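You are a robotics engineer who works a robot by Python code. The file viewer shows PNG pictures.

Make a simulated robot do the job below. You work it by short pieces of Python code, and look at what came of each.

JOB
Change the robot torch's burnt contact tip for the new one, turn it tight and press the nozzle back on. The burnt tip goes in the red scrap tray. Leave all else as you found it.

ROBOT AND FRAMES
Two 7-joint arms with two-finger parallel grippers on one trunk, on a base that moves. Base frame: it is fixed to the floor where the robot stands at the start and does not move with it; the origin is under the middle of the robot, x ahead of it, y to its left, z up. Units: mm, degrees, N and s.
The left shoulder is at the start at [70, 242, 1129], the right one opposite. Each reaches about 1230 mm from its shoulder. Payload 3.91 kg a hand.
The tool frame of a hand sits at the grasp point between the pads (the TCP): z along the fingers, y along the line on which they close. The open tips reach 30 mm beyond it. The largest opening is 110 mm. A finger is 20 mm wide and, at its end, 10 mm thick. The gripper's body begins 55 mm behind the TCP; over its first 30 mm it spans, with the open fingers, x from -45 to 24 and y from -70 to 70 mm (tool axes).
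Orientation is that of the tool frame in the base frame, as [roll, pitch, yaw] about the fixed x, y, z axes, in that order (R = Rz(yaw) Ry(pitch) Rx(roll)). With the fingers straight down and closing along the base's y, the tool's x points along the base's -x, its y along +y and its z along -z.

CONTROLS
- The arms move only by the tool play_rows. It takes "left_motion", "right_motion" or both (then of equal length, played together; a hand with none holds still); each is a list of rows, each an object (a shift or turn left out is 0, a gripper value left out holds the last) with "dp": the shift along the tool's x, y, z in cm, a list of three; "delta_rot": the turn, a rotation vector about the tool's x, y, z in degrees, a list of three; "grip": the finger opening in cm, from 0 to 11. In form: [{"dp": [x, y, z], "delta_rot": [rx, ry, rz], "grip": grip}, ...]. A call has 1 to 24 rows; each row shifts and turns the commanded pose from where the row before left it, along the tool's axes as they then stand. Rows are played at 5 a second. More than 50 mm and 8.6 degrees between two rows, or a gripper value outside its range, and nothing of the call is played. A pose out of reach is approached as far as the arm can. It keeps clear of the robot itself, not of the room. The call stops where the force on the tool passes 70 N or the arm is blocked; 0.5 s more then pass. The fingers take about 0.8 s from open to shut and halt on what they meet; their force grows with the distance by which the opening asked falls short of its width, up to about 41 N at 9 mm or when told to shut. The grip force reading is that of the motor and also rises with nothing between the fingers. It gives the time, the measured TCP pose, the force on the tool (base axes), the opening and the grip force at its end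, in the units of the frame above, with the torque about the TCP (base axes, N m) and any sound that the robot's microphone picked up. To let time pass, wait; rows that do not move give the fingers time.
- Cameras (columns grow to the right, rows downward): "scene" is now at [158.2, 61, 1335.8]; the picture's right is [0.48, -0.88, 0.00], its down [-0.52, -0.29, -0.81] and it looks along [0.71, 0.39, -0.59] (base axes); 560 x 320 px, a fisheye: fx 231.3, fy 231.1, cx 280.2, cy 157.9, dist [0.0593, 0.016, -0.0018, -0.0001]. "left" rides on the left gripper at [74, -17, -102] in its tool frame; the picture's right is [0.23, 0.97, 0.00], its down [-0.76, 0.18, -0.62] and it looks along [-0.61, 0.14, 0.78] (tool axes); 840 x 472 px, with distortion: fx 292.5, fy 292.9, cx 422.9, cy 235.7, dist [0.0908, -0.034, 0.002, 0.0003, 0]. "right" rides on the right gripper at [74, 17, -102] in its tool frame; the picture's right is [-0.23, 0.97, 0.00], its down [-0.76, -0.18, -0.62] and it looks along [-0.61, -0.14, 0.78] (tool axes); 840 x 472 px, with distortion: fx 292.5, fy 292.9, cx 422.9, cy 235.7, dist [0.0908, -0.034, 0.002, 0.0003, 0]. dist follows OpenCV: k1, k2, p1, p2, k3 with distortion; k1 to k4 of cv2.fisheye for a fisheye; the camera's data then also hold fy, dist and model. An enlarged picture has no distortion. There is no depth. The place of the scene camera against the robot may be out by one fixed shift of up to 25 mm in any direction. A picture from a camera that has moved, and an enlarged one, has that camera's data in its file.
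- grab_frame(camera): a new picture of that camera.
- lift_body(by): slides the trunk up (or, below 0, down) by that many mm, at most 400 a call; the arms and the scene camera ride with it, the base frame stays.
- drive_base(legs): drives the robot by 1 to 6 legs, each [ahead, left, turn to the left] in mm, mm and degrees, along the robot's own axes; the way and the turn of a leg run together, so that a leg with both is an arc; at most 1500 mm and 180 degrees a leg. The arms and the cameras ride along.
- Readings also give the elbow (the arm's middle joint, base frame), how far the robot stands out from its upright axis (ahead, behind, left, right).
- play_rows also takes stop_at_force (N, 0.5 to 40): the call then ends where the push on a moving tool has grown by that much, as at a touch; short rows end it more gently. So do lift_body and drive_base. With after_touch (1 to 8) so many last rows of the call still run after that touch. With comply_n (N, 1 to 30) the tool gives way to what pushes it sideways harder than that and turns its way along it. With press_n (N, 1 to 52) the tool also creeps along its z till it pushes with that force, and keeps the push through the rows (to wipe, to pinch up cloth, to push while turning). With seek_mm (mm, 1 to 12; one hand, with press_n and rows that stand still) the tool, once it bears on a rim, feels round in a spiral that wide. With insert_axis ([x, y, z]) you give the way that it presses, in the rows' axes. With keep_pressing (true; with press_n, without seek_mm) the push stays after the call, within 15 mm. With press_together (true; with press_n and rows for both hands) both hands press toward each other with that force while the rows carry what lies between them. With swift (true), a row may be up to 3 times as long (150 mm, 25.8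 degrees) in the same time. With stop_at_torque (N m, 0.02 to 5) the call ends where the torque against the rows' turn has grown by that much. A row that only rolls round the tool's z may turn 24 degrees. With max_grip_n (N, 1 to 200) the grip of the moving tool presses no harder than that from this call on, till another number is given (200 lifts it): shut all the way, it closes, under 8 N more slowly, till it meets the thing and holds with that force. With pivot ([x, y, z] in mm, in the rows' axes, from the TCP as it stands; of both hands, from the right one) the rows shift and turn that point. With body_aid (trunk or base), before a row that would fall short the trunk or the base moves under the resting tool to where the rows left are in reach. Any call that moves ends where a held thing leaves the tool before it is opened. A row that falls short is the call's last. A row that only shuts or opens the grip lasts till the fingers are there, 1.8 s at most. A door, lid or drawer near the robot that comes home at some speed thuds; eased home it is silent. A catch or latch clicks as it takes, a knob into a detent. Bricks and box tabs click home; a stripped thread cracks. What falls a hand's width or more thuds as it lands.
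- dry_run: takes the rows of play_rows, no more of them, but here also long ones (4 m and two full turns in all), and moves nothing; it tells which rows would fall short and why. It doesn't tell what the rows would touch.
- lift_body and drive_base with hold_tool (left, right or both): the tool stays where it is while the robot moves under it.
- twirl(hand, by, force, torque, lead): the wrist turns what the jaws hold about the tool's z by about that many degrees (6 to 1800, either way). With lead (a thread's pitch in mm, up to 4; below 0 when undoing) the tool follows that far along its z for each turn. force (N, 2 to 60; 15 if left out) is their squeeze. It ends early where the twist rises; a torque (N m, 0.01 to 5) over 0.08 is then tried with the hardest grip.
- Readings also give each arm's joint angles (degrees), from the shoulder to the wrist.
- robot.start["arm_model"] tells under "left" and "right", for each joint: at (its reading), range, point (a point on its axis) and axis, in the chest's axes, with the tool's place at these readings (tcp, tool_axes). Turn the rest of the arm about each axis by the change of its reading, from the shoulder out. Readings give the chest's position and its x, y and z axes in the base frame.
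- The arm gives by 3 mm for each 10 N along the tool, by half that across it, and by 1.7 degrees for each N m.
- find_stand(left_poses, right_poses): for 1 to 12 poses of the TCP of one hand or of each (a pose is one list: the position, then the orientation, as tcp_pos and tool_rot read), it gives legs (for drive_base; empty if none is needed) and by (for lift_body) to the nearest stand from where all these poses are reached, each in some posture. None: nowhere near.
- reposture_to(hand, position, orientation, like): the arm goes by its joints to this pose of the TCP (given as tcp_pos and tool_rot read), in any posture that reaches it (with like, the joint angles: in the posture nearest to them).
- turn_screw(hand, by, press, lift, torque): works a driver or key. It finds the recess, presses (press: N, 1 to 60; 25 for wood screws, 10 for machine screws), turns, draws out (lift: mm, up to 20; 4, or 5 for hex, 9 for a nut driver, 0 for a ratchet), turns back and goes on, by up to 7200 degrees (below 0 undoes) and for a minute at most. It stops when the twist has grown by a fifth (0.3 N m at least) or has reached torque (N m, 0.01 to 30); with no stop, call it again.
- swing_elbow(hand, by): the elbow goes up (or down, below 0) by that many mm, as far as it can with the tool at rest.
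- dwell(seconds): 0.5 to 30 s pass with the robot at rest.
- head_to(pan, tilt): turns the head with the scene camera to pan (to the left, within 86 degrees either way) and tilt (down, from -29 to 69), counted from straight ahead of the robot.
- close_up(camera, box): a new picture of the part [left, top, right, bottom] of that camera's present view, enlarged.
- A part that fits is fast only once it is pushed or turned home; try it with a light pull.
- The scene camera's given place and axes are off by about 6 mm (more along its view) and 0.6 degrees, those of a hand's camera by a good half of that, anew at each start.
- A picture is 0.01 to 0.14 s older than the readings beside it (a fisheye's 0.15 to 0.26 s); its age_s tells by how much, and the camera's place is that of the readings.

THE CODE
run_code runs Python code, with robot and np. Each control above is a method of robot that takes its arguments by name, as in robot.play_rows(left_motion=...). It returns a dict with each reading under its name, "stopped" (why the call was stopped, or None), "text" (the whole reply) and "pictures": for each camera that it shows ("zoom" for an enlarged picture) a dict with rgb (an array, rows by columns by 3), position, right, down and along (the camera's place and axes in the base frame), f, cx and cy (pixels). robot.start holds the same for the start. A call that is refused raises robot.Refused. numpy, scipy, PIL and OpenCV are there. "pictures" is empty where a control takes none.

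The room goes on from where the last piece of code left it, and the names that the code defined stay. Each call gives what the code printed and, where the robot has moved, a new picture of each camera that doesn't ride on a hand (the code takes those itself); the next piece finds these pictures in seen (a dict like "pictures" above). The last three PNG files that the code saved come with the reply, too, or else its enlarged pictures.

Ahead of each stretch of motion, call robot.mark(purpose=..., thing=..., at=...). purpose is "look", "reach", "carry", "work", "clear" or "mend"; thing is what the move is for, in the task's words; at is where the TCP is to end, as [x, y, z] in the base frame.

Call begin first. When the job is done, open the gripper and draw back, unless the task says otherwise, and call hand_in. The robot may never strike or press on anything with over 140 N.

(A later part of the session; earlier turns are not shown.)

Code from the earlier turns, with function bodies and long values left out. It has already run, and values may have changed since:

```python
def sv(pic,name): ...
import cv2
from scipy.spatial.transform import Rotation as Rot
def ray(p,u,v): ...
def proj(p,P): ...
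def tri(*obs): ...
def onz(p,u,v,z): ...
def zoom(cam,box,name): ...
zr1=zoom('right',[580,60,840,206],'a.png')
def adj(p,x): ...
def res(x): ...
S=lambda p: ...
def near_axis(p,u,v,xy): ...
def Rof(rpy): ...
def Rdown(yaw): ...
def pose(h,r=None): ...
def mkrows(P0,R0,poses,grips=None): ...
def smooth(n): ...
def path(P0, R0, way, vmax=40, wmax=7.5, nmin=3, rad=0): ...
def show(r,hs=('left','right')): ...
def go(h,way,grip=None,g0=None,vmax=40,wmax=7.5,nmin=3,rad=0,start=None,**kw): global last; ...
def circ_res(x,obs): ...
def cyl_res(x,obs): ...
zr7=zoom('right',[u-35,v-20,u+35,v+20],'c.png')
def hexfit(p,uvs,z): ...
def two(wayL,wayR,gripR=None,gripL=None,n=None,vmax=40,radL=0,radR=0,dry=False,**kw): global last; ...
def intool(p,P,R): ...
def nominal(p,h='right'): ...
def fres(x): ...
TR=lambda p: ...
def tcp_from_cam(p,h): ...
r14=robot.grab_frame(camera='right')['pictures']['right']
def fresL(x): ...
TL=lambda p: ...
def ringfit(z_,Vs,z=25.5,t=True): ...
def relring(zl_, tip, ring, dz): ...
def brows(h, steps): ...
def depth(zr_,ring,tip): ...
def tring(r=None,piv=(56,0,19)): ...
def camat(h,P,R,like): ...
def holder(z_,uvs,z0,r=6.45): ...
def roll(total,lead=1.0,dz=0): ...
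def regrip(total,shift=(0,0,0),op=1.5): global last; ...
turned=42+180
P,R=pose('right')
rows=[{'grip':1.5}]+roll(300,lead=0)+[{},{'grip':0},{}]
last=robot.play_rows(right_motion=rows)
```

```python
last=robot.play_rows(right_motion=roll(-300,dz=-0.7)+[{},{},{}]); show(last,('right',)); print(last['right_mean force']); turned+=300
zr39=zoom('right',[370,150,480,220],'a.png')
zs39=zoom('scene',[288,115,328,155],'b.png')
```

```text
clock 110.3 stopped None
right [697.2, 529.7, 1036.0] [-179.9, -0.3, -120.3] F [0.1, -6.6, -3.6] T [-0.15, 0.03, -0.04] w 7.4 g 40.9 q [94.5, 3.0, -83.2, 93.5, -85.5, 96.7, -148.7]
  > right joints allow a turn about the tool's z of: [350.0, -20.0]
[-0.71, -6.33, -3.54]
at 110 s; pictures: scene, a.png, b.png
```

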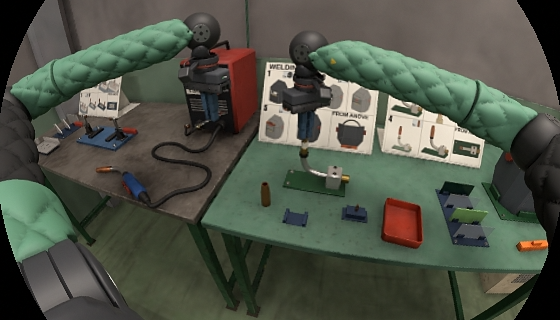

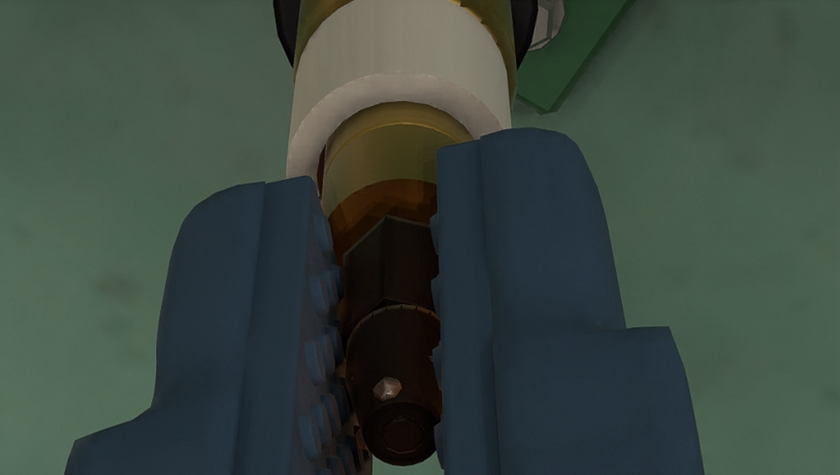

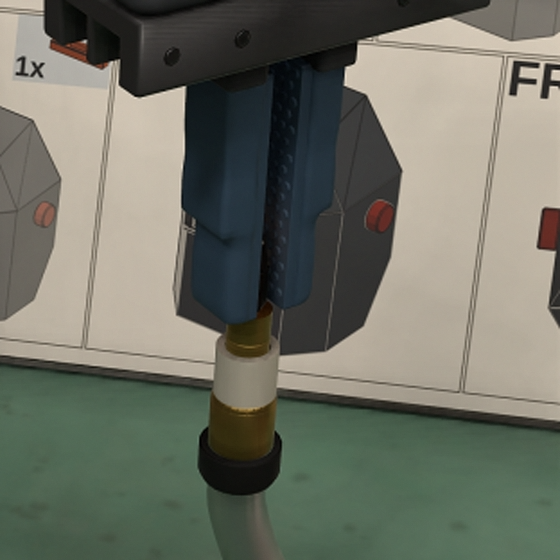

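```python
def back(total,shift,op=1.5):
    global last
    P,R=pose('right')
    rows=[{'grip':op}]+roll(total,lead=0)+[{},{'grip':0},{}]
    rows[1]['dp']=(R.T@np.array(shift,float)/10).tolist()
    last=robot.play_rows(right_motion=rows); show(last,('right',))
for k in range(2):
    F=np.array(last['right_mean force'])
    back(300,[F[0]*0.08,F[1]*0.08,-0.9])
    if not 6.5<last['right_width']<8.6 or last['stopped']: print('odd grip'); break
    last=robot.play_rows(right_motion=roll(-300,dz=-0.8)+[{},{},{}]); show(last,('right',)); print(last['right_mean force']); turned+=300
    zoom('right',[370,150,480,220],'ab'[k]+'.png')
    if last['right_mean force'][2]>-1.8 or last['stopped']: break
print(turned)
```

```text
clock 115.5 stopped None
right [696.8, 529.9, 1036.2] [180.0, -0.2, -60.4] F [-4.5, -2.1, -0.1] T [-0.01, 0.05, 0.01] w 7.4 g 40.7 q [105.7, 3.2, -95.2, 93.6, -75.1, 84.7, 149.3]
  > right joints allow a turn about the tool's z of: [50.0, -320.0]
clock 119.0 stopped None
right [696.6, 529.5, 1037.5] [180.0, 0.3, -119.9] F [2.0, 3.0, -0.1] T [0.05, 0.02, 0.0] w 7.3 g 41.1 q [94.1, 3.1, -82.6, 93.8, -85.9, 96.8, -148.9]
  > right joints allow a turn about the tool's z of: [350.0, -20.0]
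[1.8, 2.64, 0.19]
822
at 119 s; pictures: scene, a.png
```

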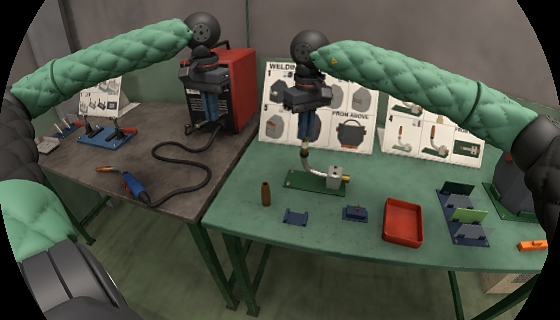

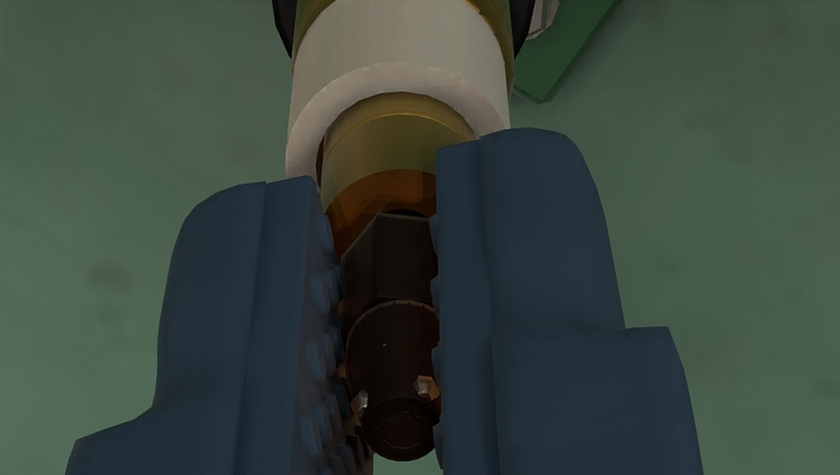

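```python
outGrip=pose('right')
robot.mark(purpose='carry',thing='burnt contact tip',at=[697,530,1057])
last=robot.play_rows(right_motion=brows('right',[([0.2,0.3,1.5],),([0,0,2.5],)]+[([0,0,4],)]*4),stop_at_force=7); show(last,('right',))
zr40=zoom('right',[365,135,485,215],'a.png')
zs40=zoom('scene',[288,115,328,155],'b.png')
zl40=zoom('left',[10,175,110,250],'c.png')
```

```text
clock 120.2 stopped stopped in row 3 (right hand): the force on the tool changed by as much as was asked; the commanded pose now lies on the row's line, as far along as the tool got
right [696.7, 529.6, 1037.4] [179.9, -0.2, -120.0] F [2.4, -1.3, -0.2] T [-0.01, 0.01, -0.02] w 7.3 g 41.2 q [94.2, 3.0, -82.7, 93.6, -85.8, 97.0, -148.9]
  > right joints allow a turn about the tool's z of: [350.0, -20.0]
  > stopped in row 3 (right hand): the force on the tool changed by as much as was asked; the commanded pose now lies on the row's line, as far along as the tool got
at 120 s; pictures: scene, a.png, b.png, c.png
```

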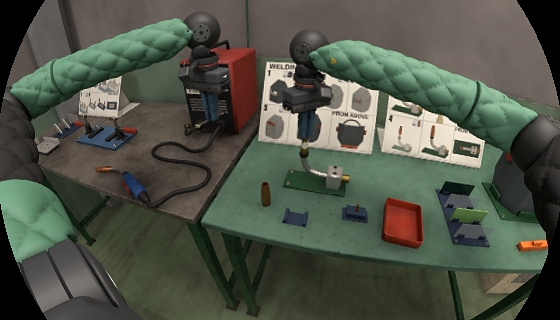

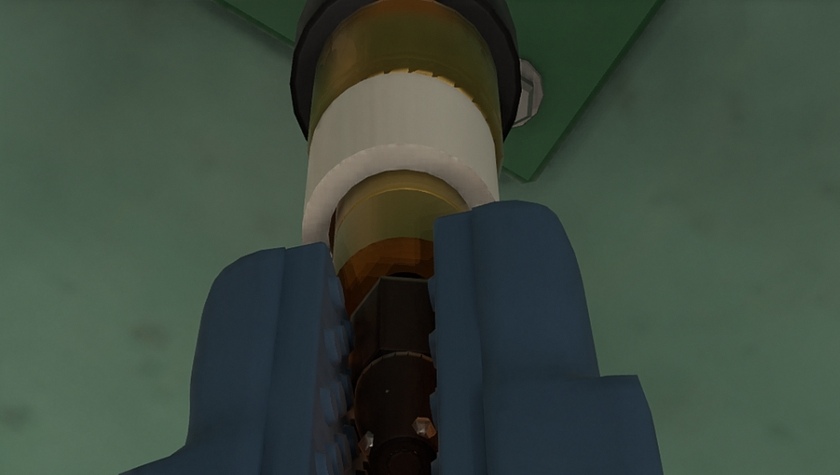

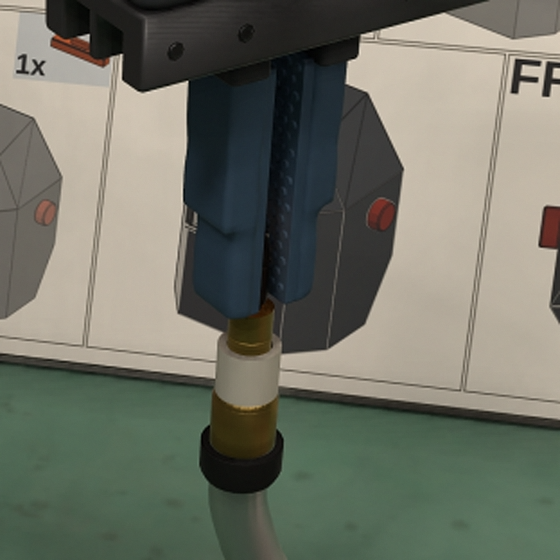

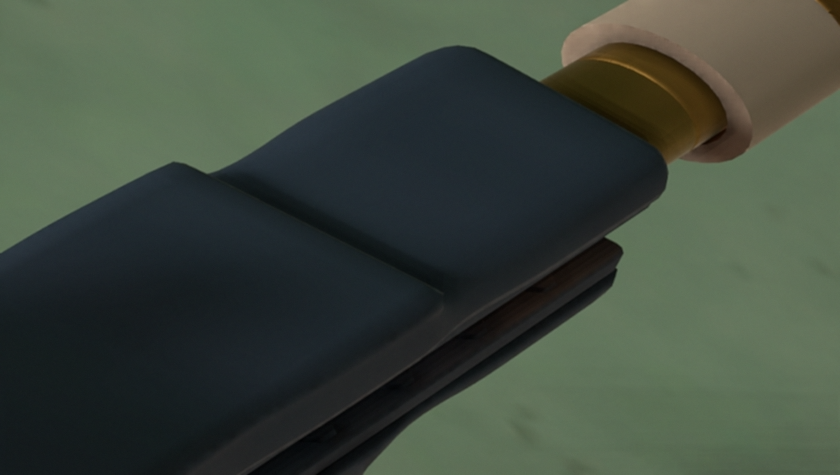

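```python
robot.mark(purpose='work',thing='burnt contact tip',at=[697,530,1039])
F=np.array([2.4,-1.3,0]); dn=0.0
for k in range(2):
    back(300,[F[0]*0.06,F[1]*0.06,-dn])
    if not 6.5<last['right_width']<8.6 or last['stopped']: print('odd grip'); break
    rows=roll(-300); rows[-1]['dp'][2]-=0.16; dn=1.6
    last=robot.play_rows(right_motion=rows+[{},{},{}]); show(last,('right',)); print(last['right_mean force']); turned+=300
    F=np.array(last['right_mean force'])
    zoom('right',[370,150,480,220],'ab'[k]+'.png')
    if F[2]>-2 or last['stopped']: break
print(turned)
```

```text
clock 124.6 stopped None
right [696.5, 529.7, 1037.0] [179.5, -0.2, -59.8] F [-3.8, -5.2, -0.4] T [-0.05, 0.06, -0.01] w 7.3 g 41.0 q [105.2, 3.1, -94.4, 93.2, -75.1, 85.9, 148.8]
  > right joints allow a turn about the tool's z of: [50.0, -320.0]
clock 128.1 stopped None
right [696.7, 529.7, 1037.9] [180.0, -0.3, -119.7] F [-1.2, -2.8, -7.3] T [-0.03, 0.06, -0.04] w 7.2 g 41.5 q [93.8, 2.9, -82.5, 93.6, -86.2, 97.4, -149.1]
  > right joints allow a turn about the tool's z of: [350.0, -20.0]
[-1.55, -2.84, -6.02]
clock 133.8 stopped None
right [696.7, 527.7, 1038.9] [-179.9, -0.1, -60.2] F [-2.2, -0.7, -0.2] T [-0.01, 0.07, -0.01] w 7.0 g 41.2 q [103.7, 3.4, -93.1, 93.7, -77.0, 86.7, 149.8]
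  > right joints allow a turn about the tool's z of: [50.0, -320.0]
clock 137.2 stopped None
right [697.1, 530.0, 1042.4] [179.9, 0.1, -119.8] F [-0.2, -1.4, -0.3] T [-0.08, 0.03, -0.02] w 6.9 g 41.1 q [93.6, 2.9, -81.8, 93.5, -86.4, 97.8, -149.2]
  > right joints allow a turn about the tool's z of: [350.0, -20.0]
[-1.09, -2.54, -0.48]
1422
at 137 s; pictures: scene, a.png, b.png
```

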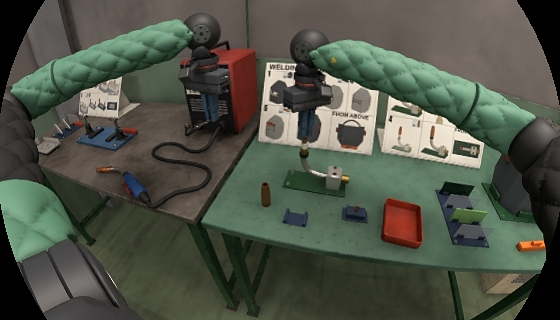

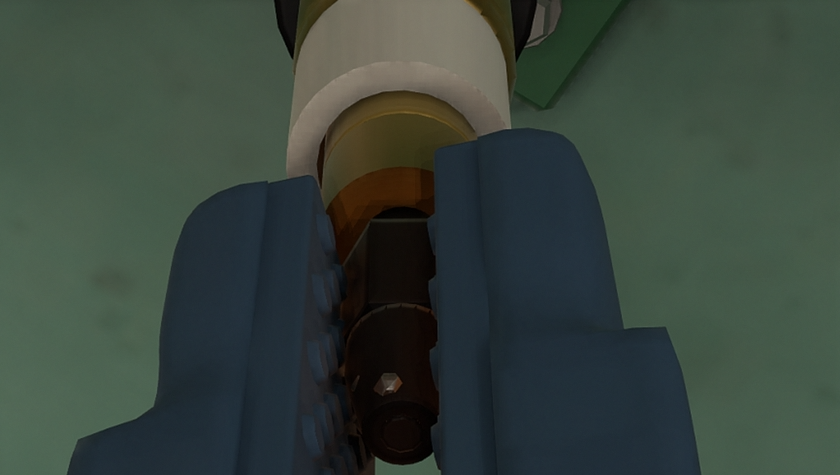

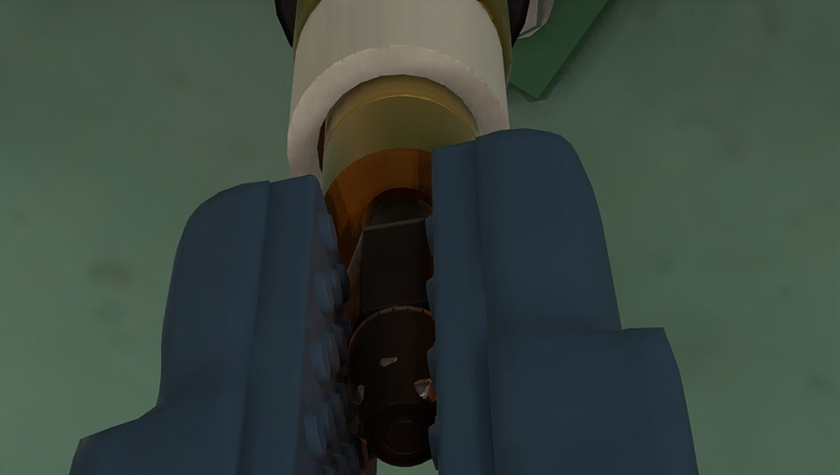

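```python
outGrip=pose('right')
robot.mark(purpose='carry',thing='burnt contact tip',at=[697,529.6,1058])
last=robot.play_rows(right_motion=brows('right',[([-0.1,-0.3,1.5],),([0,0,2.5],)]+[([0,0,4],)]*3),stop_at_force=7); show(last,('right',))
zr41=zoom('right',[365,135,485,215],'a.png')
zs41=zoom('scene',[288,115,328,155],'b.png')
zl41=zoom('left',[10,175,110,250],'c.png')
```

```text
clock 138.6 stopped None
right [697.6, 530.4, 1056.2] [179.9, 0.0, -119.9] F [-0.5, -0.4, -0.3] T [-0.02, 0.0, 0.02] w 6.9 g 41.0 q [94.3, 2.9, -81.1, 93.3, -85.6, 98.4, -149.0]
  > right joints allow a turn about the tool's z of: [350.0, -20.0]
at 139 s; pictures: scene, a.png, b.png, c.png
```

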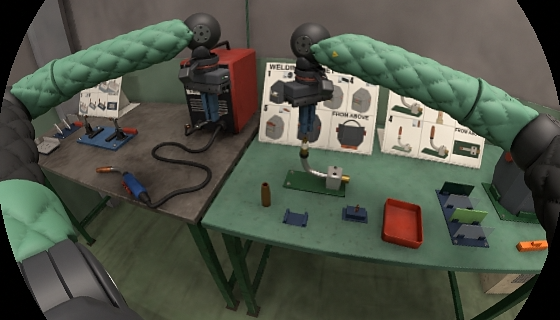

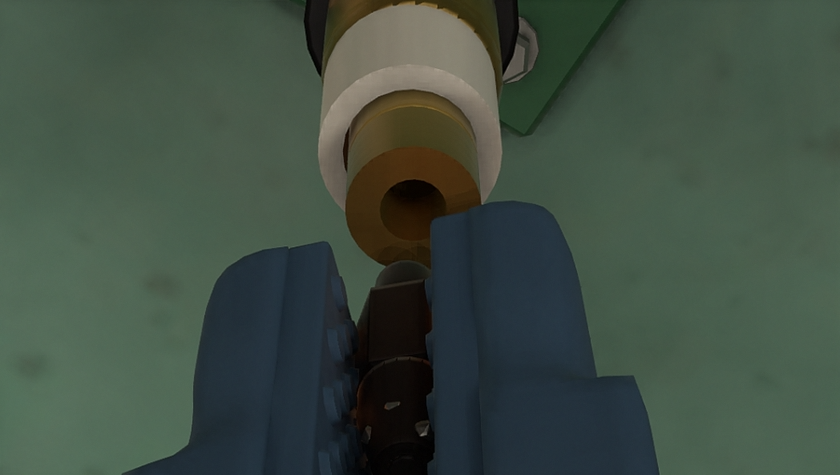

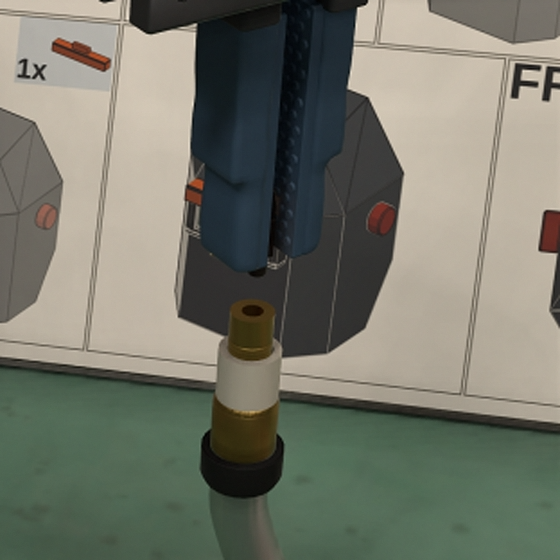

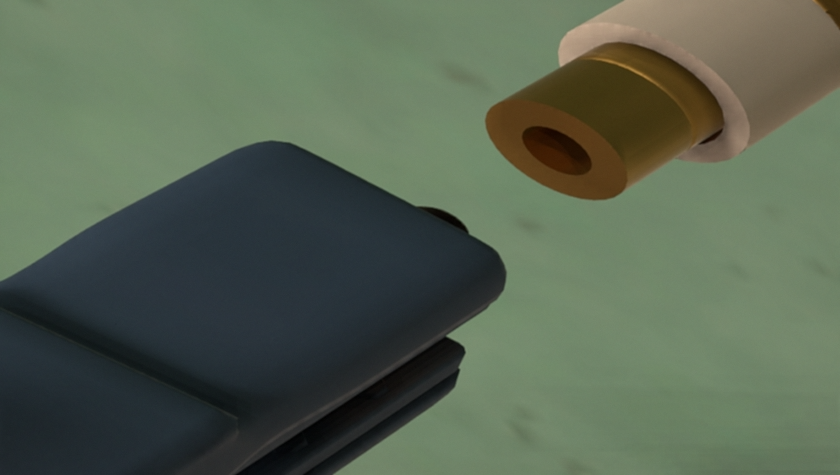

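```python
outUp=pose('right')
C=np.array([onz(r14,u,v,878) for u,v in[(272,53),(378,31),(408,172),(324,182)]]); print(C.round(),C.mean(0))
tc=C.mean(0)
P,R=pose('right')
robot.mark(purpose='carry',thing='burnt contact tip',at=[round(tc[0]),round(tc[1]),893])
go('right',[(P+[-3,-40,6],Rdown(58)),([tc[0]+3,tc[1]+25,975],Rdown(45)),([tc[0],tc[1],897],Rdown(45))],vmax=36,rad=0.8)
r42=robot.grab_frame(camera='right')['pictures']['right']; sv(r42,'a.png')
zs42=zoom('scene',[335,185,435,255],'b.png')
```

```text
[[604. 175. 878.]
 [592. 269. 878.]
 [721. 284. 878.]
 [729. 185. 878.]] [661.76018219 228.26113325 878.        ]
clock 142.0 stopped None
right [662.1, 228.1, 898.0] [-179.8, 0.0, -135.2] F [0.5, 0.3, -0.1] T [0.0, -0.03, 0.01] w 6.9 g 40.9 q [83.8, 36.2, -86.9, 121.9, -95.2, 92.1, -139.3]
  > right joints allow a turn about the tool's z of: [310.0, -30.0]
at 142 s; pictures: scene, a.png, b.png
```

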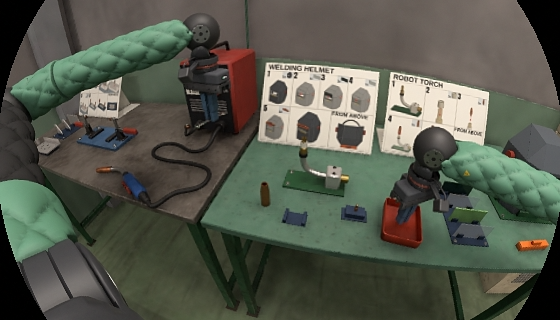

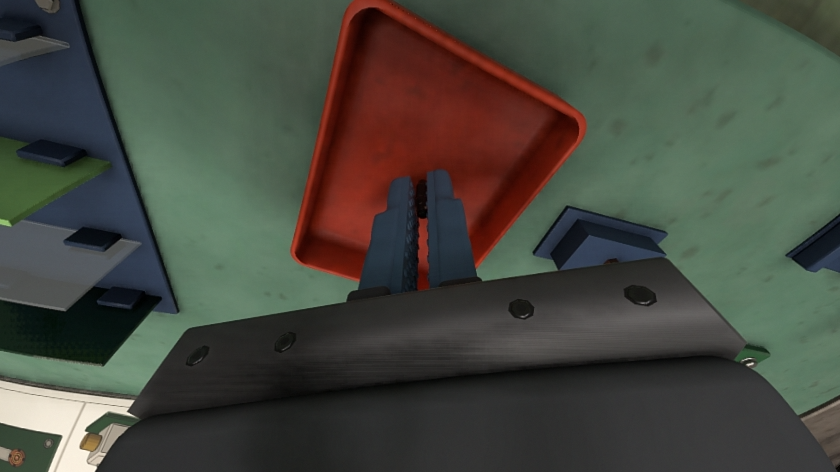

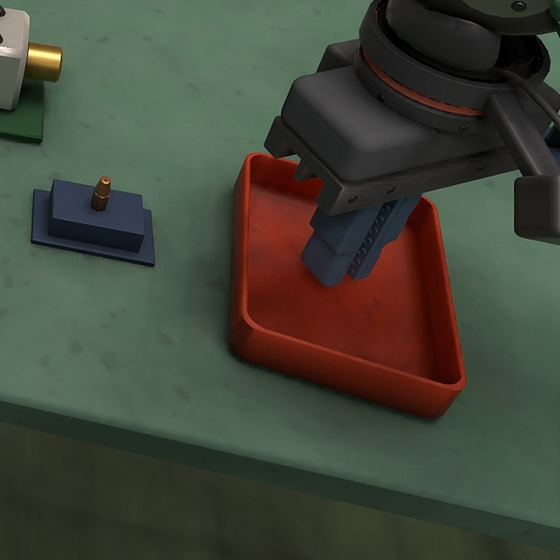

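```python
last=robot.play_rows(right_motion=[{'dp':[0,0,0.4]},{'dp':[0,0,0.3]},{'grip':2.0},{}]); show(last,('right',))
robot.mark(purpose='reach',thing='new contact tip',at=[644,350.5,901])
P,R=pose('right')
go('right',[(P+[0,0,55],R),([645,345,948],Rdown(45)),([644,350.3,934],Rdown(45))],vmax=28,rad=0.8,grip=1.8)
r43=robot.grab_frame(camera='right')['pictures']['right']; sv(r43,'c.png')
zr43=zoom('right',[365,135,485,215],'a.png')
zs43=zoom('scene',[335,185,435,255],'b.png')
```

```text
clock 143.1 stopped None
right [661.6, 228.4, 892.2] [-179.8, -0.1, -135.2] F [-0.1, -0.5, -0.2] T [0.02, 0.01, 0.0] w 20.1 g 0.1 q [83.4, 36.2, -87.2, 121.7, -95.7, 91.8, -139.5]
  > right joints allow a turn about the tool's z of: [310.0, -30.0]
clock 145.5 stopped None
right [645.3, 349.6, 932.9] [180.0, 0.1, -135.3] F [-0.3, -0.5, 0.0] T [-0.02, -0.01, 0.01] w 18.0 g 0.0 q [85.8, 22.7, -85.6, 116.7, -92.8, 93.9, -131.0]
  > right joints allow a turn about the tool's z of: [300.0, -40.0]
at 145 s; pictures: scene, c.png, a.png, b.png
```

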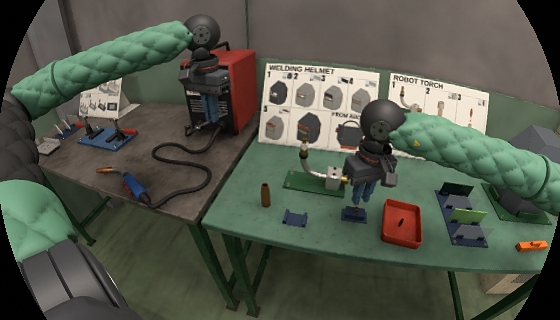

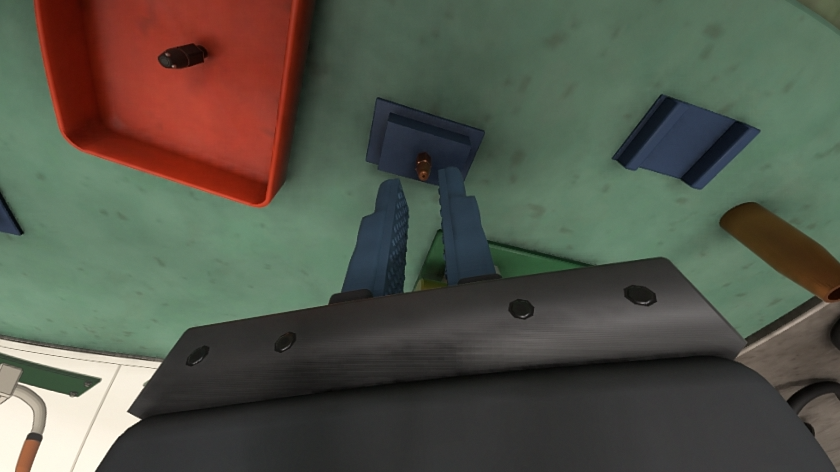

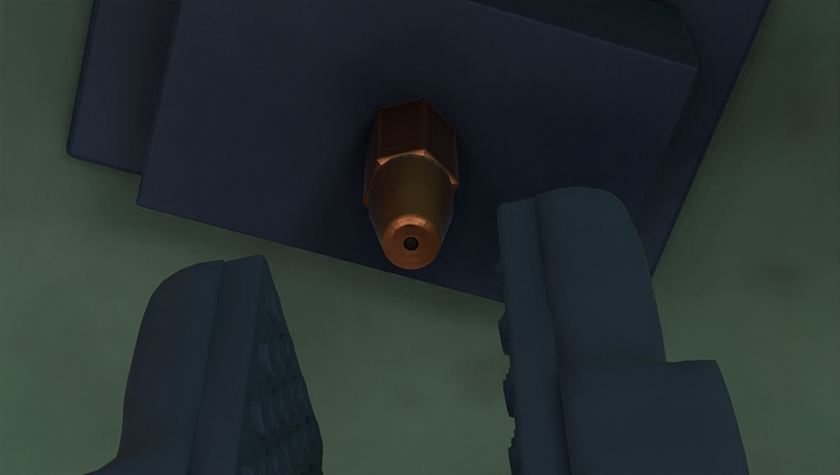

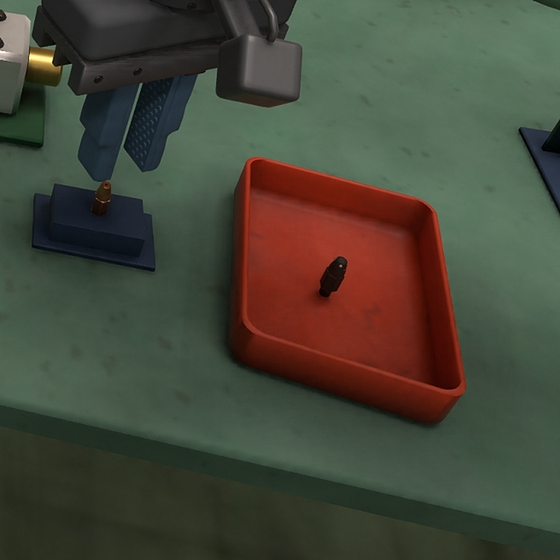

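```python
q=TR(zr43)
for z in (60,62,64,66):
    print(z,np.linalg.norm(onz(q,138,205,z)-onz(q,697,67,z)).round(2), onz(q,411,243,z-22).round(2)); hexfit(q,[(381,108),(422,98),(456,130)],z)
print(tri((zr43,411,243),(zr7,404,277),(zr1,181,208)), pose('right')[0])
zs44=zoom('scene',[340,190,380,230],'b.png')
```

```text
60 55.7 [ 3.99  1.44 38.  ]
centre [3.72 1.49] AF 7.51 corner dir mod60 29.3 res 0.19
62 56.39 [ 2.99  1.22 40.  ]
centre [2.85 1.3 ] AF 7.6 corner dir mod60 29.3 res 0.19
64 57.09 [ 1.99  0.99 42.  ]
centre [1.98 1.11] AF 7.7 corner dir mod60 29.3 res 0.2
66 57.79 [ 0.99  0.77 44.  ]
centre [1.12 0.92] AF 7.79 corner dir mod60 29.3 res 0.2
(array([643.4, 349.8, 890.9]), [0.8, 0.4, 0.5]) [645.3 349.6 932.9]
at 145 s; pictures: b.png
```

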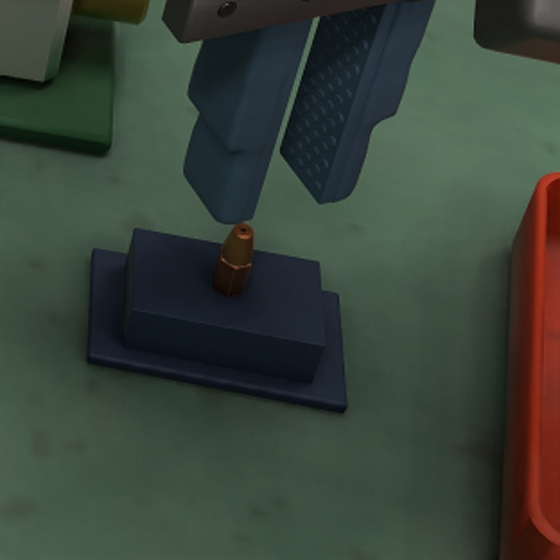

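```python
rows=[{'dp':[0.06,0.05,1.0],'grip':1.6},{'dp':[0.05,0.04,1.2],'grip':1.5},{'dp':[0,0,0.8]}]+[{'dp':[0,0,0.15]}]*6+[{'dp':[0,0,-0.12]}]
last=robot.play_rows(right_motion=rows,stop_at_force=2.5,after_touch=1); show(last,('right',))
zr45=zoom('right',[370,150,480,220],'a.png')
zs45=zoom('scene',[340,190,380,230],'b.png')
```

```text
clock 148.5 stopped None
right [644.4, 348.9, 900.1] [-179.9, 0.0, -135.3] F [-0.6, -0.8, 0.0] T [-0.01, -0.01, -0.01] w 14.7 g 0.1 q [83.8, 22.8, -87.4, 116.7, -95.4, 92.5, -131.1]
  > right joints allow a turn about the tool's z of: [310.0, -40.0]
  > a touch in row 8; it went on from row 10
at 149 s; pictures: scene, a.png, b.png
```

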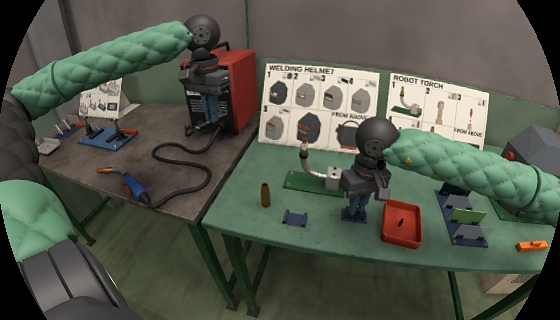

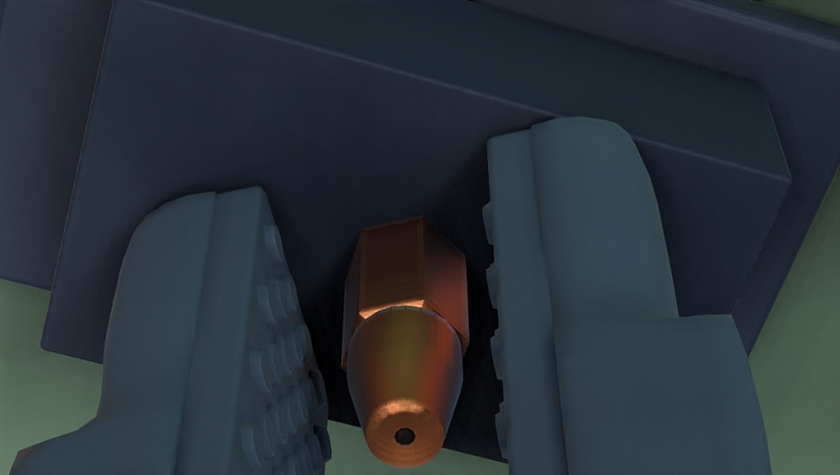

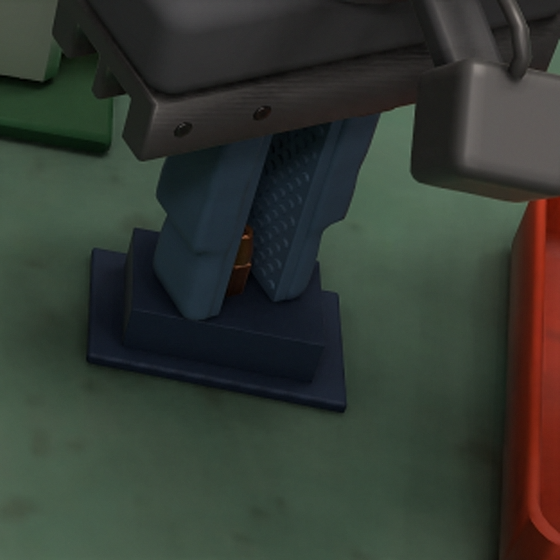

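```python
last=robot.play_rows(right_motion=[{'dp':[0,0.025,0],'grip':0},{}]); show(last,('right',))
zr46=zoom('right',[370,150,480,220],'a.png')
robot.mark(purpose='carry',thing='new contact tip',at=[697.6,530.2,1050])
last=robot.play_rows(right_motion=[{'dp':[0,0,-0.3]},{'dp':[0,0,-0.5]},{'dp':[0,0,-0.7]}],stop_at_force=8); show(last,('right',))
zr47=zoom('right',[370,150,480,220],'b.png')
```

```text
clock 149.5 stopped None
right [642.9, 349.7, 901.4] [-180.0, -0.1, -135.1] F [0.0, 0.7, -0.7] T [0.0, -0.03, 0.0] w 7.0 g 41.0 q [83.8, 22.8, -87.4, 116.8, -95.3, 92.6, -131.0]
  > right joints allow a turn about the tool's z of: [310.0, -40.0]
clock 150.6 stopped None
right [642.1, 348.1, 914.9] [179.9, -0.1, -135.1] F [0.7, -0.9, -0.5] T [0.01, 0.02, -0.02] w 7.0 g 40.6 q [84.7, 22.8, -86.5, 116.9, -94.1, 93.3, -130.9]
  > right joints allow a turn about the tool's z of: [300.0, -40.0]
at 151 s; pictures: scene, a.png, b.png
```

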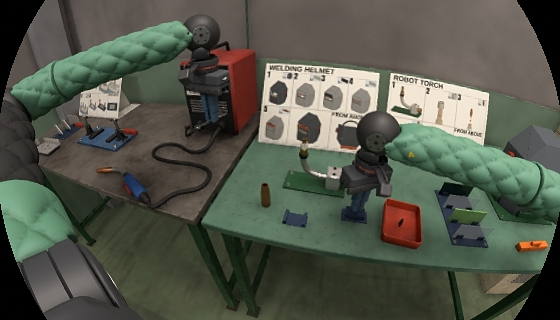

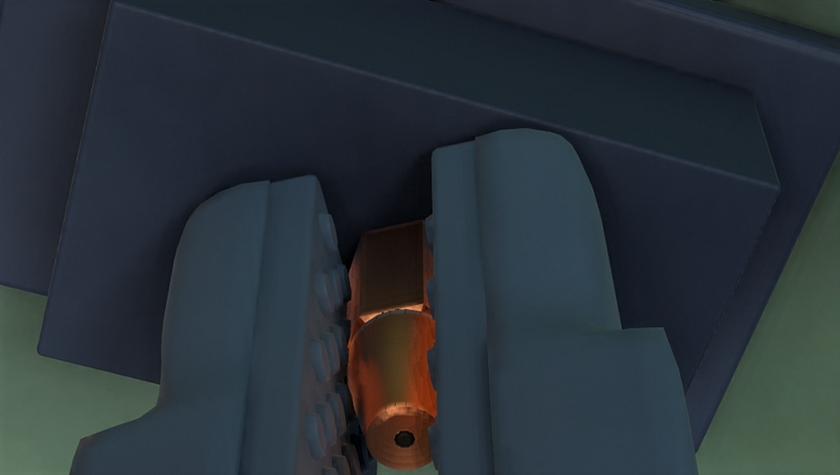

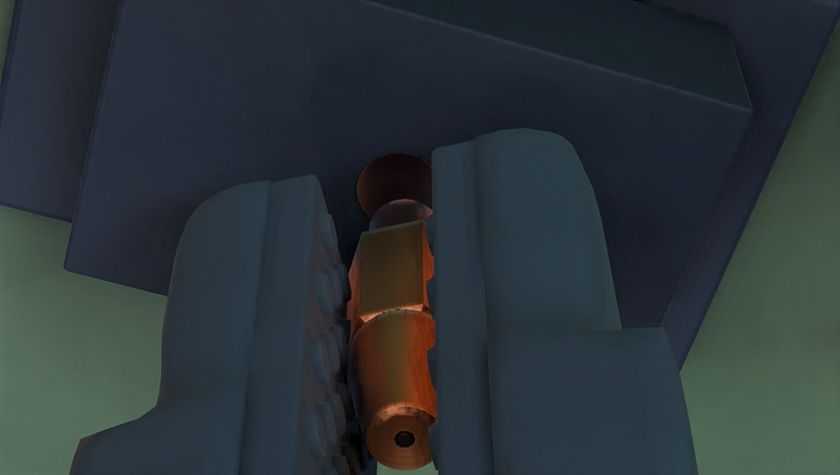

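```python
P,R=pose('right')
go('right',[(P+[0,5,40],R),([685,490,1068],Rdown(58)),([697.3,529.9,1062],Rdown(60)),([697.3,529.9,1050],Rdown(60))],vmax=32,rad=0.5)
zr48=zoom('right',[365,135,485,215],'a.png')
zs48=zoom('scene',[288,115,328,155],'b.png')
zl48=zoom('left',[10,175,110,250],'c.png')
```

```text
clock 153.6 stopped None
right [696.2, 531.7, 1049.1] [-179.8, 0.4, -119.8] F [-0.7, -0.8, 0.5] T [0.02, 0.0, 0.0] w 7.0 g 40.8 q [93.2, 2.7, -80.8, 93.5, -86.9, 98.8, -148.9]
  > right joints allow a turn about the tool's z of: [320.0, -20.0]
at 154 s; pictures: scene, a.png, b.png, c.png
```

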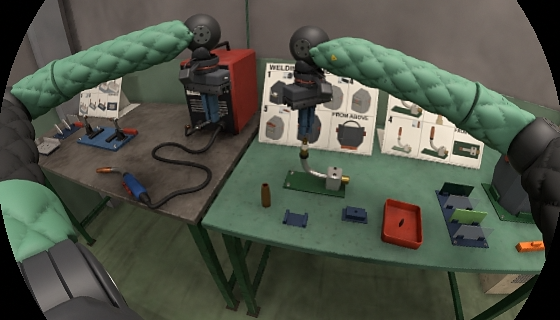

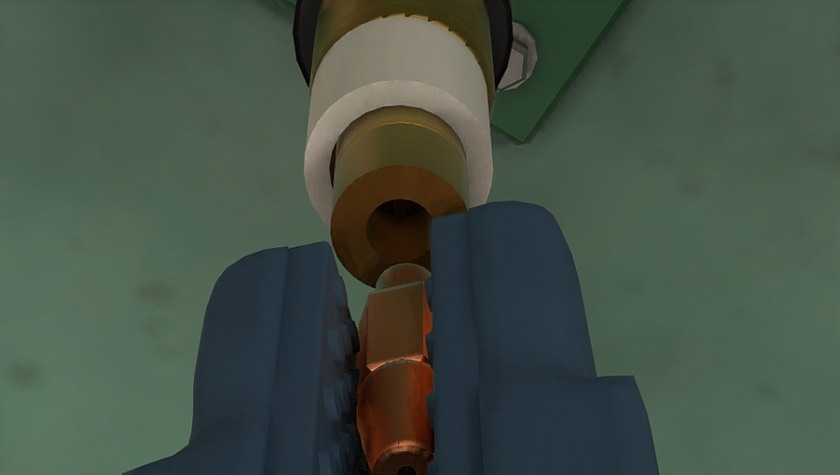

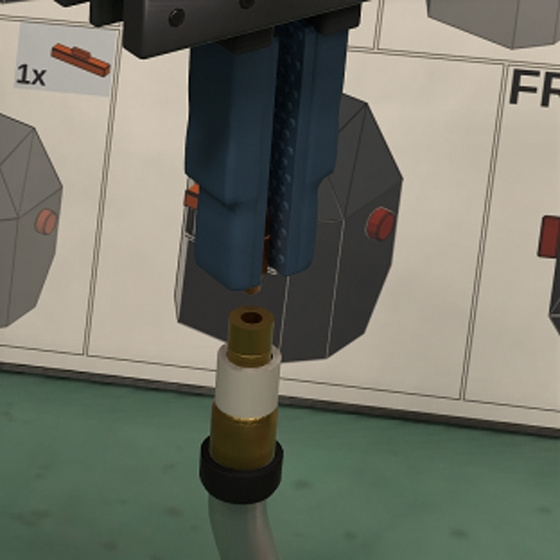

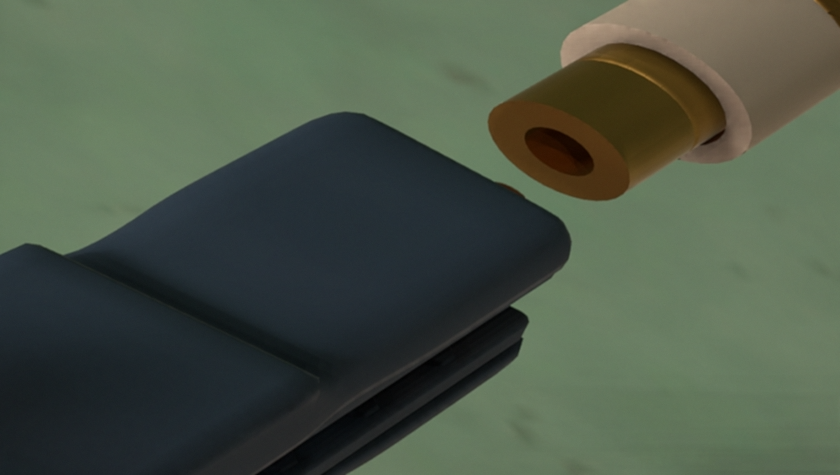

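```python
holder(zr41,[(346,207),(481,207),(413,147),(366,165),(461,165)],53)
holder(zr48,[(331,228),(469,226),(400,166),(351,184),(449,184)],46)
for z in(52,53,54): print(z,onz(TR(zr41),413,209,z).round(2))
for z in(45,46,47): print(z,onz(TR(zr48),399,230,z).round(2))
print('stub end',onz(TR(zr48),404,263,37).round(2),onz(TR(zr41),404,261,37).round(2),'tip top',onz(TR(zr47),404,439,9).round(2))
# hand displacement seen by the resting cameras (finger corner against the bore)
d41=tri((zl41,273+0,141),(S(zs41),232,274-0))[0]; d48=tri((zl48,346-2,112-1),(S(zs48),228+1,290-5))[0]; print(d48-d41)
print(np.array(outUp[0]),pose('right')[0])
```

```text
by size [-0.75  0.65 54.02] [-0.    0.01  0.    0.01 -0.01] at z0 [-0.26  0.76  6.41]
by size [-0.2  -0.53 49.38] [-0.01 -0.01 -0.03  0.02  0.02] at z0 [ 1.46 -0.14  6.3 ]
52 [ 0.39  0.86 52.  ]
53 [-0.09  0.76 53.  ]
54 [-0.57  0.65 54.  ]
45 [ 2.   -0.11 45.  ]
46 [ 1.51 -0.22 46.  ]
47 [ 1.02 -0.34 47.  ]
stub end [ 2.77  0.53 37.  ] [ 2.95  0.57 37.  ] tip top [0.01 0.01 9.  ]
[ 0.1  1.7 -3.6]
[ 697.6  530.4 1056.2] [ 696.2  531.7 1049.1]
at 154 s; pictures: none, as the robot has not moved
```

```python
def match(a,b,u,v,h=25,s=110):
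    A=cv2.cvtColor(a['rgb'],cv2.COLOR_RGB2GRAY).astype(np.float32);B=cv2.cvtColor(b['rgb'],cv2.COLOR_RGB2GRAY).astype(np.float32)
    T=A[v-h:v+h+1,u-h:u+h+1]; x0=max(0,u-h-s);y0=max(0,v-h-s)
    M=cv2.matchTemplate(B[y0:v+h+s+1,x0:u+h+s+1],T,cv2.TM_CCOEFF_NORMED); _,m,_,(i,j)=cv2.minMaxLoc(M)
    di=0.5*(M[j,i-1]-M[j,i+1])/(M[j,i-1]-2*m+M[j,i+1]); dj=0.5*(M[j-1,i]-M[j+1,i])/(M[j-1,i]-2*m+M[j+1,i])
    return np.array([x0+i+h+di-u,y0+j+h+dj-v]),round(m,2)
mL=[match(zl41,zl48,273,150,22),match(zl41,zl48,495,275,22),match(zl41,zl48,557,150,45,20)]
mS=[match(zs41,zs48,232,262,12,30),match(zs41,zs48,228,185,14,30),match(zs41,zs48,303,245,12,30),match(zs41,zs48,252,335,25,20)]
print(mL,mS)
P41,R41=outUp
def J(p,X): return np.array([(proj(p,X+e)-proj(p,X-e))/2 for e in np.eye(3)]).T
A=[];b=[]
for X,m in[(P41+R41@[9.7,13,30],mL[0][0]-mL[2][0]),(P41+R41@[-9.7,13,30],mL[1][0]-mL[2][0])]:
    A.append(J(zl41,X)/1.5); b.append(m/1.5)
A.append(J(S(zs41),P41+R41@[9,10,27])/0.7); b.append((mS[0][0]-mS[3][0])/0.7)
Xh=np.array([0,0.7,53.5]); Jr=J(TR(zr41),Xh)
A.append(-Jr@R41.T/2); b.append(np.array([399-413,230-209])/2)
A=np.vstack(A);b=np.concatenate(b); d,*_=np.linalg.lstsq(A,b,rcond=None); print(d.round(2),(A@d-b).round(1), (R41.T@d).round(2))
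```

```text
[(array([ 73.6232 , -28.88459], dtype=float32), 1.0), (array([ 64.99988 , -31.241806], dtype=float32), 1.0), (array([3.0460815, 0.8992462], dtype=float32), 0.97)] [(array([-5.4302216, 19.141663 ], dtype=float32), 0.95), (array([-6.438675, 20.31482 ], dtype=float32), 0.97), (array([-6.3589783, 17.775635 ], dtype=float32), 0.87), (array([-1.0050201,  6.984833 ], dtype=float32), 0.98)]
[-0.45  1.34 -5.08] [-1.   1.1 -0.8  1.8 -2.7  5.6  0.6 -1.8] [-0.94  1.05  5.08]
at 154 s; pictures: none, as the robot has not moved
```

```python
robot.mark(purpose='work',thing='new contact tip',at=[697,530,1037.5])
P,R=pose('right')
w=Rot.from_matrix(R.T@Rdown(60)).as_rotvec(degrees=True)*0.7; print(w)
rows=[{'dp':[0.05,-0.045,0.3],'delta_rot':w.tolist()},{'dp':[0,0,0.4]}]+[{'dp':[0,0,0.12]}]*8
last=robot.play_rows(right_motion=rows,stop_at_force=3.5,pivot=[0,0,48]); show(last,('right',))
zr49=zoom('right',[370,150,480,220],'a.png')
zs49=zoom('scene',[288,115,328,155],'b.png')
zl49=zoom('left',[10,175,110,250],'c.png')
```

```text
[-0.1395106   0.28024378  0.1395106 ]
clock 155.7 stopped stopped in row 8 (right hand): the force on the tool changed by as much as was asked; the commanded pose now lies on the row's line, as far along as the tool got
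right [697.8, 530.3, 1038.9] [-180.0, -0.2, -119.9] F [2.3, -0.9, -0.4] T [0.04, -0.05, -0.01] w 7.0 g 41.1 q [92.7, 2.8, -81.3, 93.7, -87.1, 98.5, -148.9]
  > right joints allow a turn about the tool's z of: [320.0, -20.0]
  > stopped in row 8 (right hand): the force on the tool changed by as much as was asked; the commanded pose now lies on the row's line, as far along as the tool got
at 156 s; pictures: scene, a.png, b.png, c.png
```

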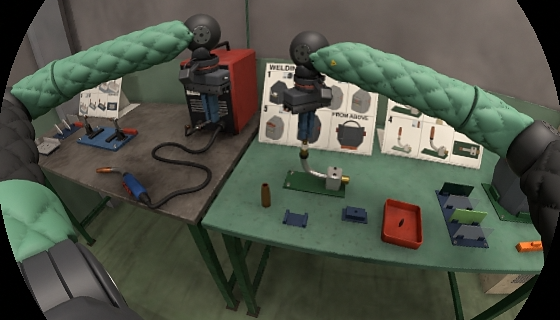

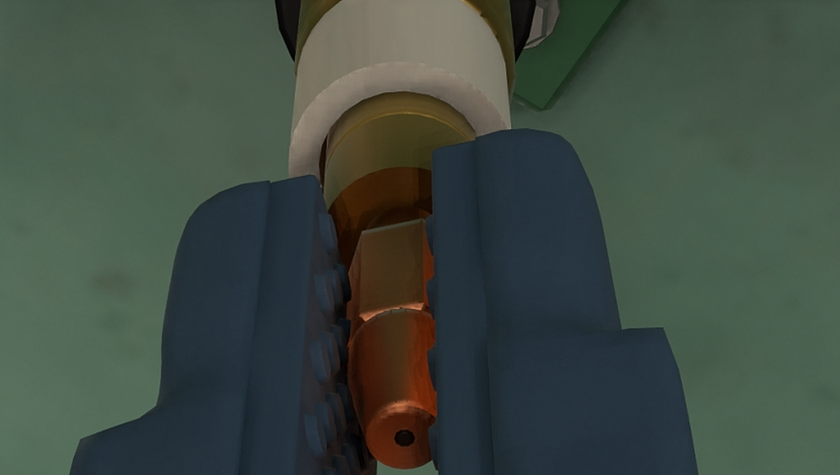

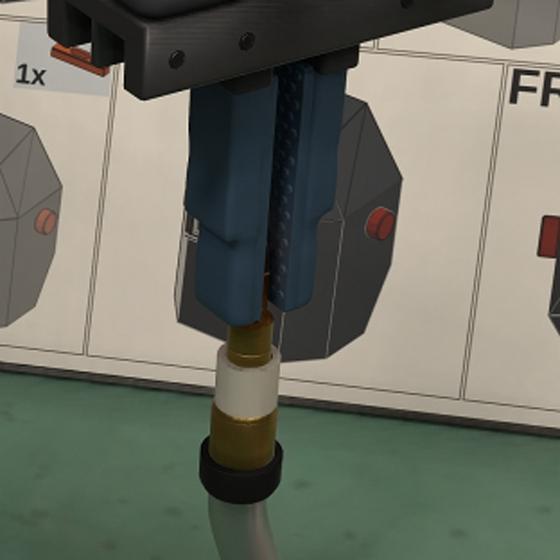

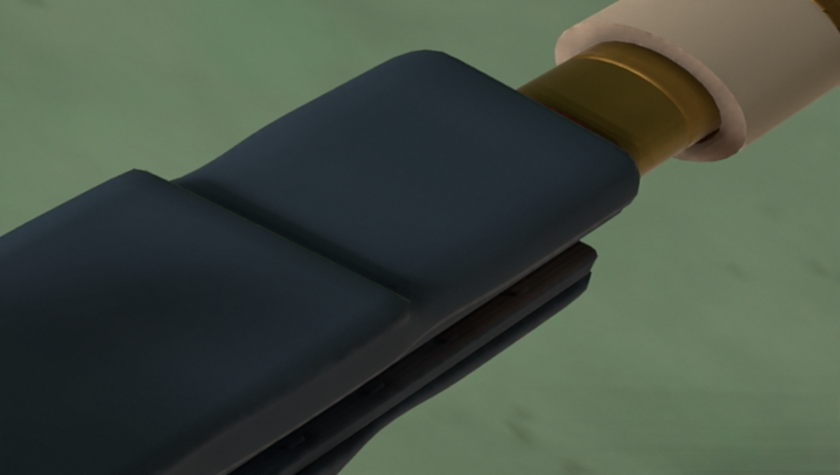

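```python
robot.mark(purpose='work',thing='new contact tip',at=[697.6,530.2,1037])
rows=brows('right',[([0.25,-0.1,-1.3],)])+roll(300)+[{},{}]
last=robot.play_rows(right_motion=rows); show(last,('right',)); print(last['right_mean force']); tin=300
zr50=zoom('right',[370,150,480,220],'a.png')
last=robot.play_rows(right_motion=[{'dp':[0,0,-0.28]},{},{},{}]); show(last,('right',)); print(last['right_mean force'])
zr51=zoom('right',[370,150,480,220],'b.png')
```

```text
clock 159.1 stopped None
right [696.7, 529.0, 1038.0] [179.7, -0.3, -60.1] F [-1.0, -1.5, 4.9] T [-0.03, 0.02, 0.0] w 7.0 g 41.2 q [99.9, 3.4, -89.3, 93.5, -80.4, 90.8, 150.4]
  > right joints allow a turn about the tool's z of: [20.0, -320.0]
[-1.7, -1.68, 4.07]
clock 160.0 stopped None
right [696.7, 529.0, 1038.0] [179.6, -0.4, -60.1] F [-0.7, -4.8, 0.3] T [-0.05, -0.03, 0.02] w 7.0 g 40.9 q [100.0, 3.3, -89.3, 93.5, -80.4, 90.9, 150.4]
  > right joints allow a turn about the tool's z of: [20.0, -320.0]
[-0.15, -3.72, 0.61]
at 160 s; pictures: scene, a.png, b.png
```

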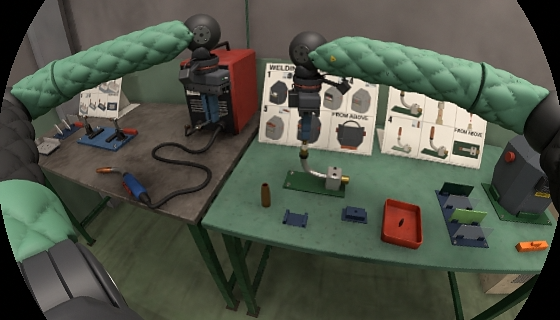

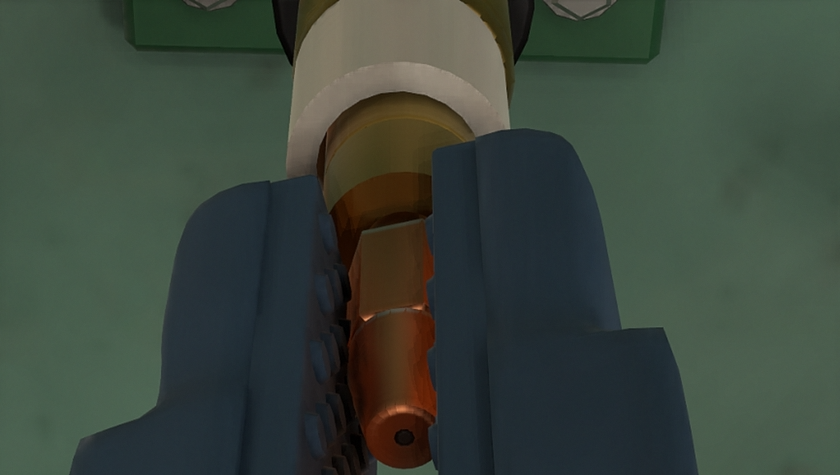

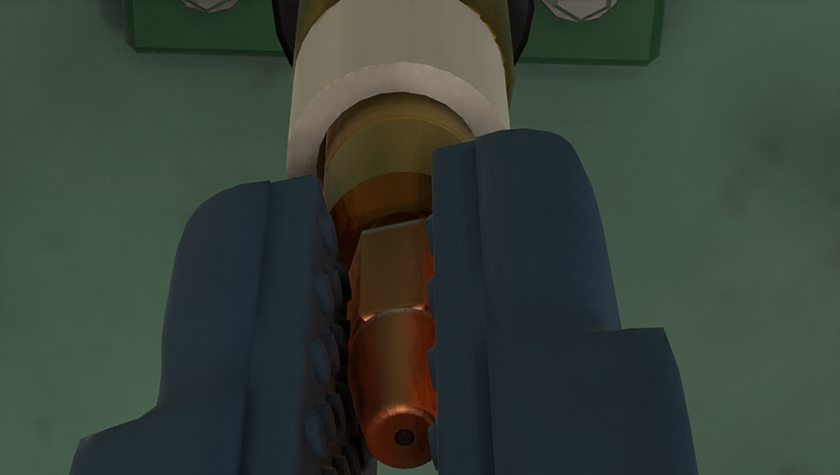

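```python
F=np.array(last['right_mean force']); dn=1.4
for k in range(2):
    back(-300,[F[0]*0.07,F[1]*0.07,-dn])
    if not 6.3<last['right_width']<8.6 or last['stopped']: print('odd grip'); break
    last=robot.play_rows(right_motion=roll(300)+[{},{}],stop_at_torque=0.12); show(last,('right',)); print(last.get('right_mean force')); tin+=300
    F=np.array(last.get('right_mean force',last['right_contact_force'])); dn=0
    zoom('right',[370,150,480,220],'ab'[k]+'.png')
    if last['stopped']: break
print(tin)
```

```text
clock 166.1 stopped None
right [696.7, 529.1, 1037.7] [179.8, 0.1, -120.0] F [-0.4, 1.5, 0.0] T [0.05, -0.03, -0.04] w 7.0 g 41.9 q [92.4, 3.0, -81.2, 93.7, -87.3, 98.2, -148.9]
  > right joints allow a turn about the tool's z of: [320.0, -20.0]
clock 169.3 stopped None
right [697.2, 529.0, 1036.7] [179.8, 0.0, -60.2] F [-2.5, 2.1, 0.5] T [0.06, 0.05, 0.04] w 7.0 g 40.7 q [99.7, 3.5, -89.1, 93.6, -80.5, 90.6, 150.5]
  > right joints allow a turn about the tool's z of: [20.0, -320.0]
[-2.43, 2.37, 0.17]
clock 173.7 stopped None
right [697.5, 529.4, 1036.7] [180.0, -0.3, -120.1] F [0.6, -0.2, 1.2] T [0.01, -0.02, 0.01] w 6.9 g 41.5 q [92.6, 2.8, -81.5, 93.5, -87.1, 98.4, -148.9]
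  > right joints allow a turn about the tool's z of: [320.0, -20.0]
clock 177.0 stopped None
right [697.2, 529.5, 1036.1] [179.8, 0.3, -60.1] F [-2.8, 1.4, -0.5] T [-0.01, 0.04, 0.03] w 6.9 g 40.7 q [99.0, 3.5, -88.6, 93.7, -81.1, 91.0, 150.6]
  > right joints allow a turn about the tool's z of: [20.0, -320.0]
[-3.27, 1.11, -0.35]
900
at 177 s; pictures: scene, a.png, b.png
```

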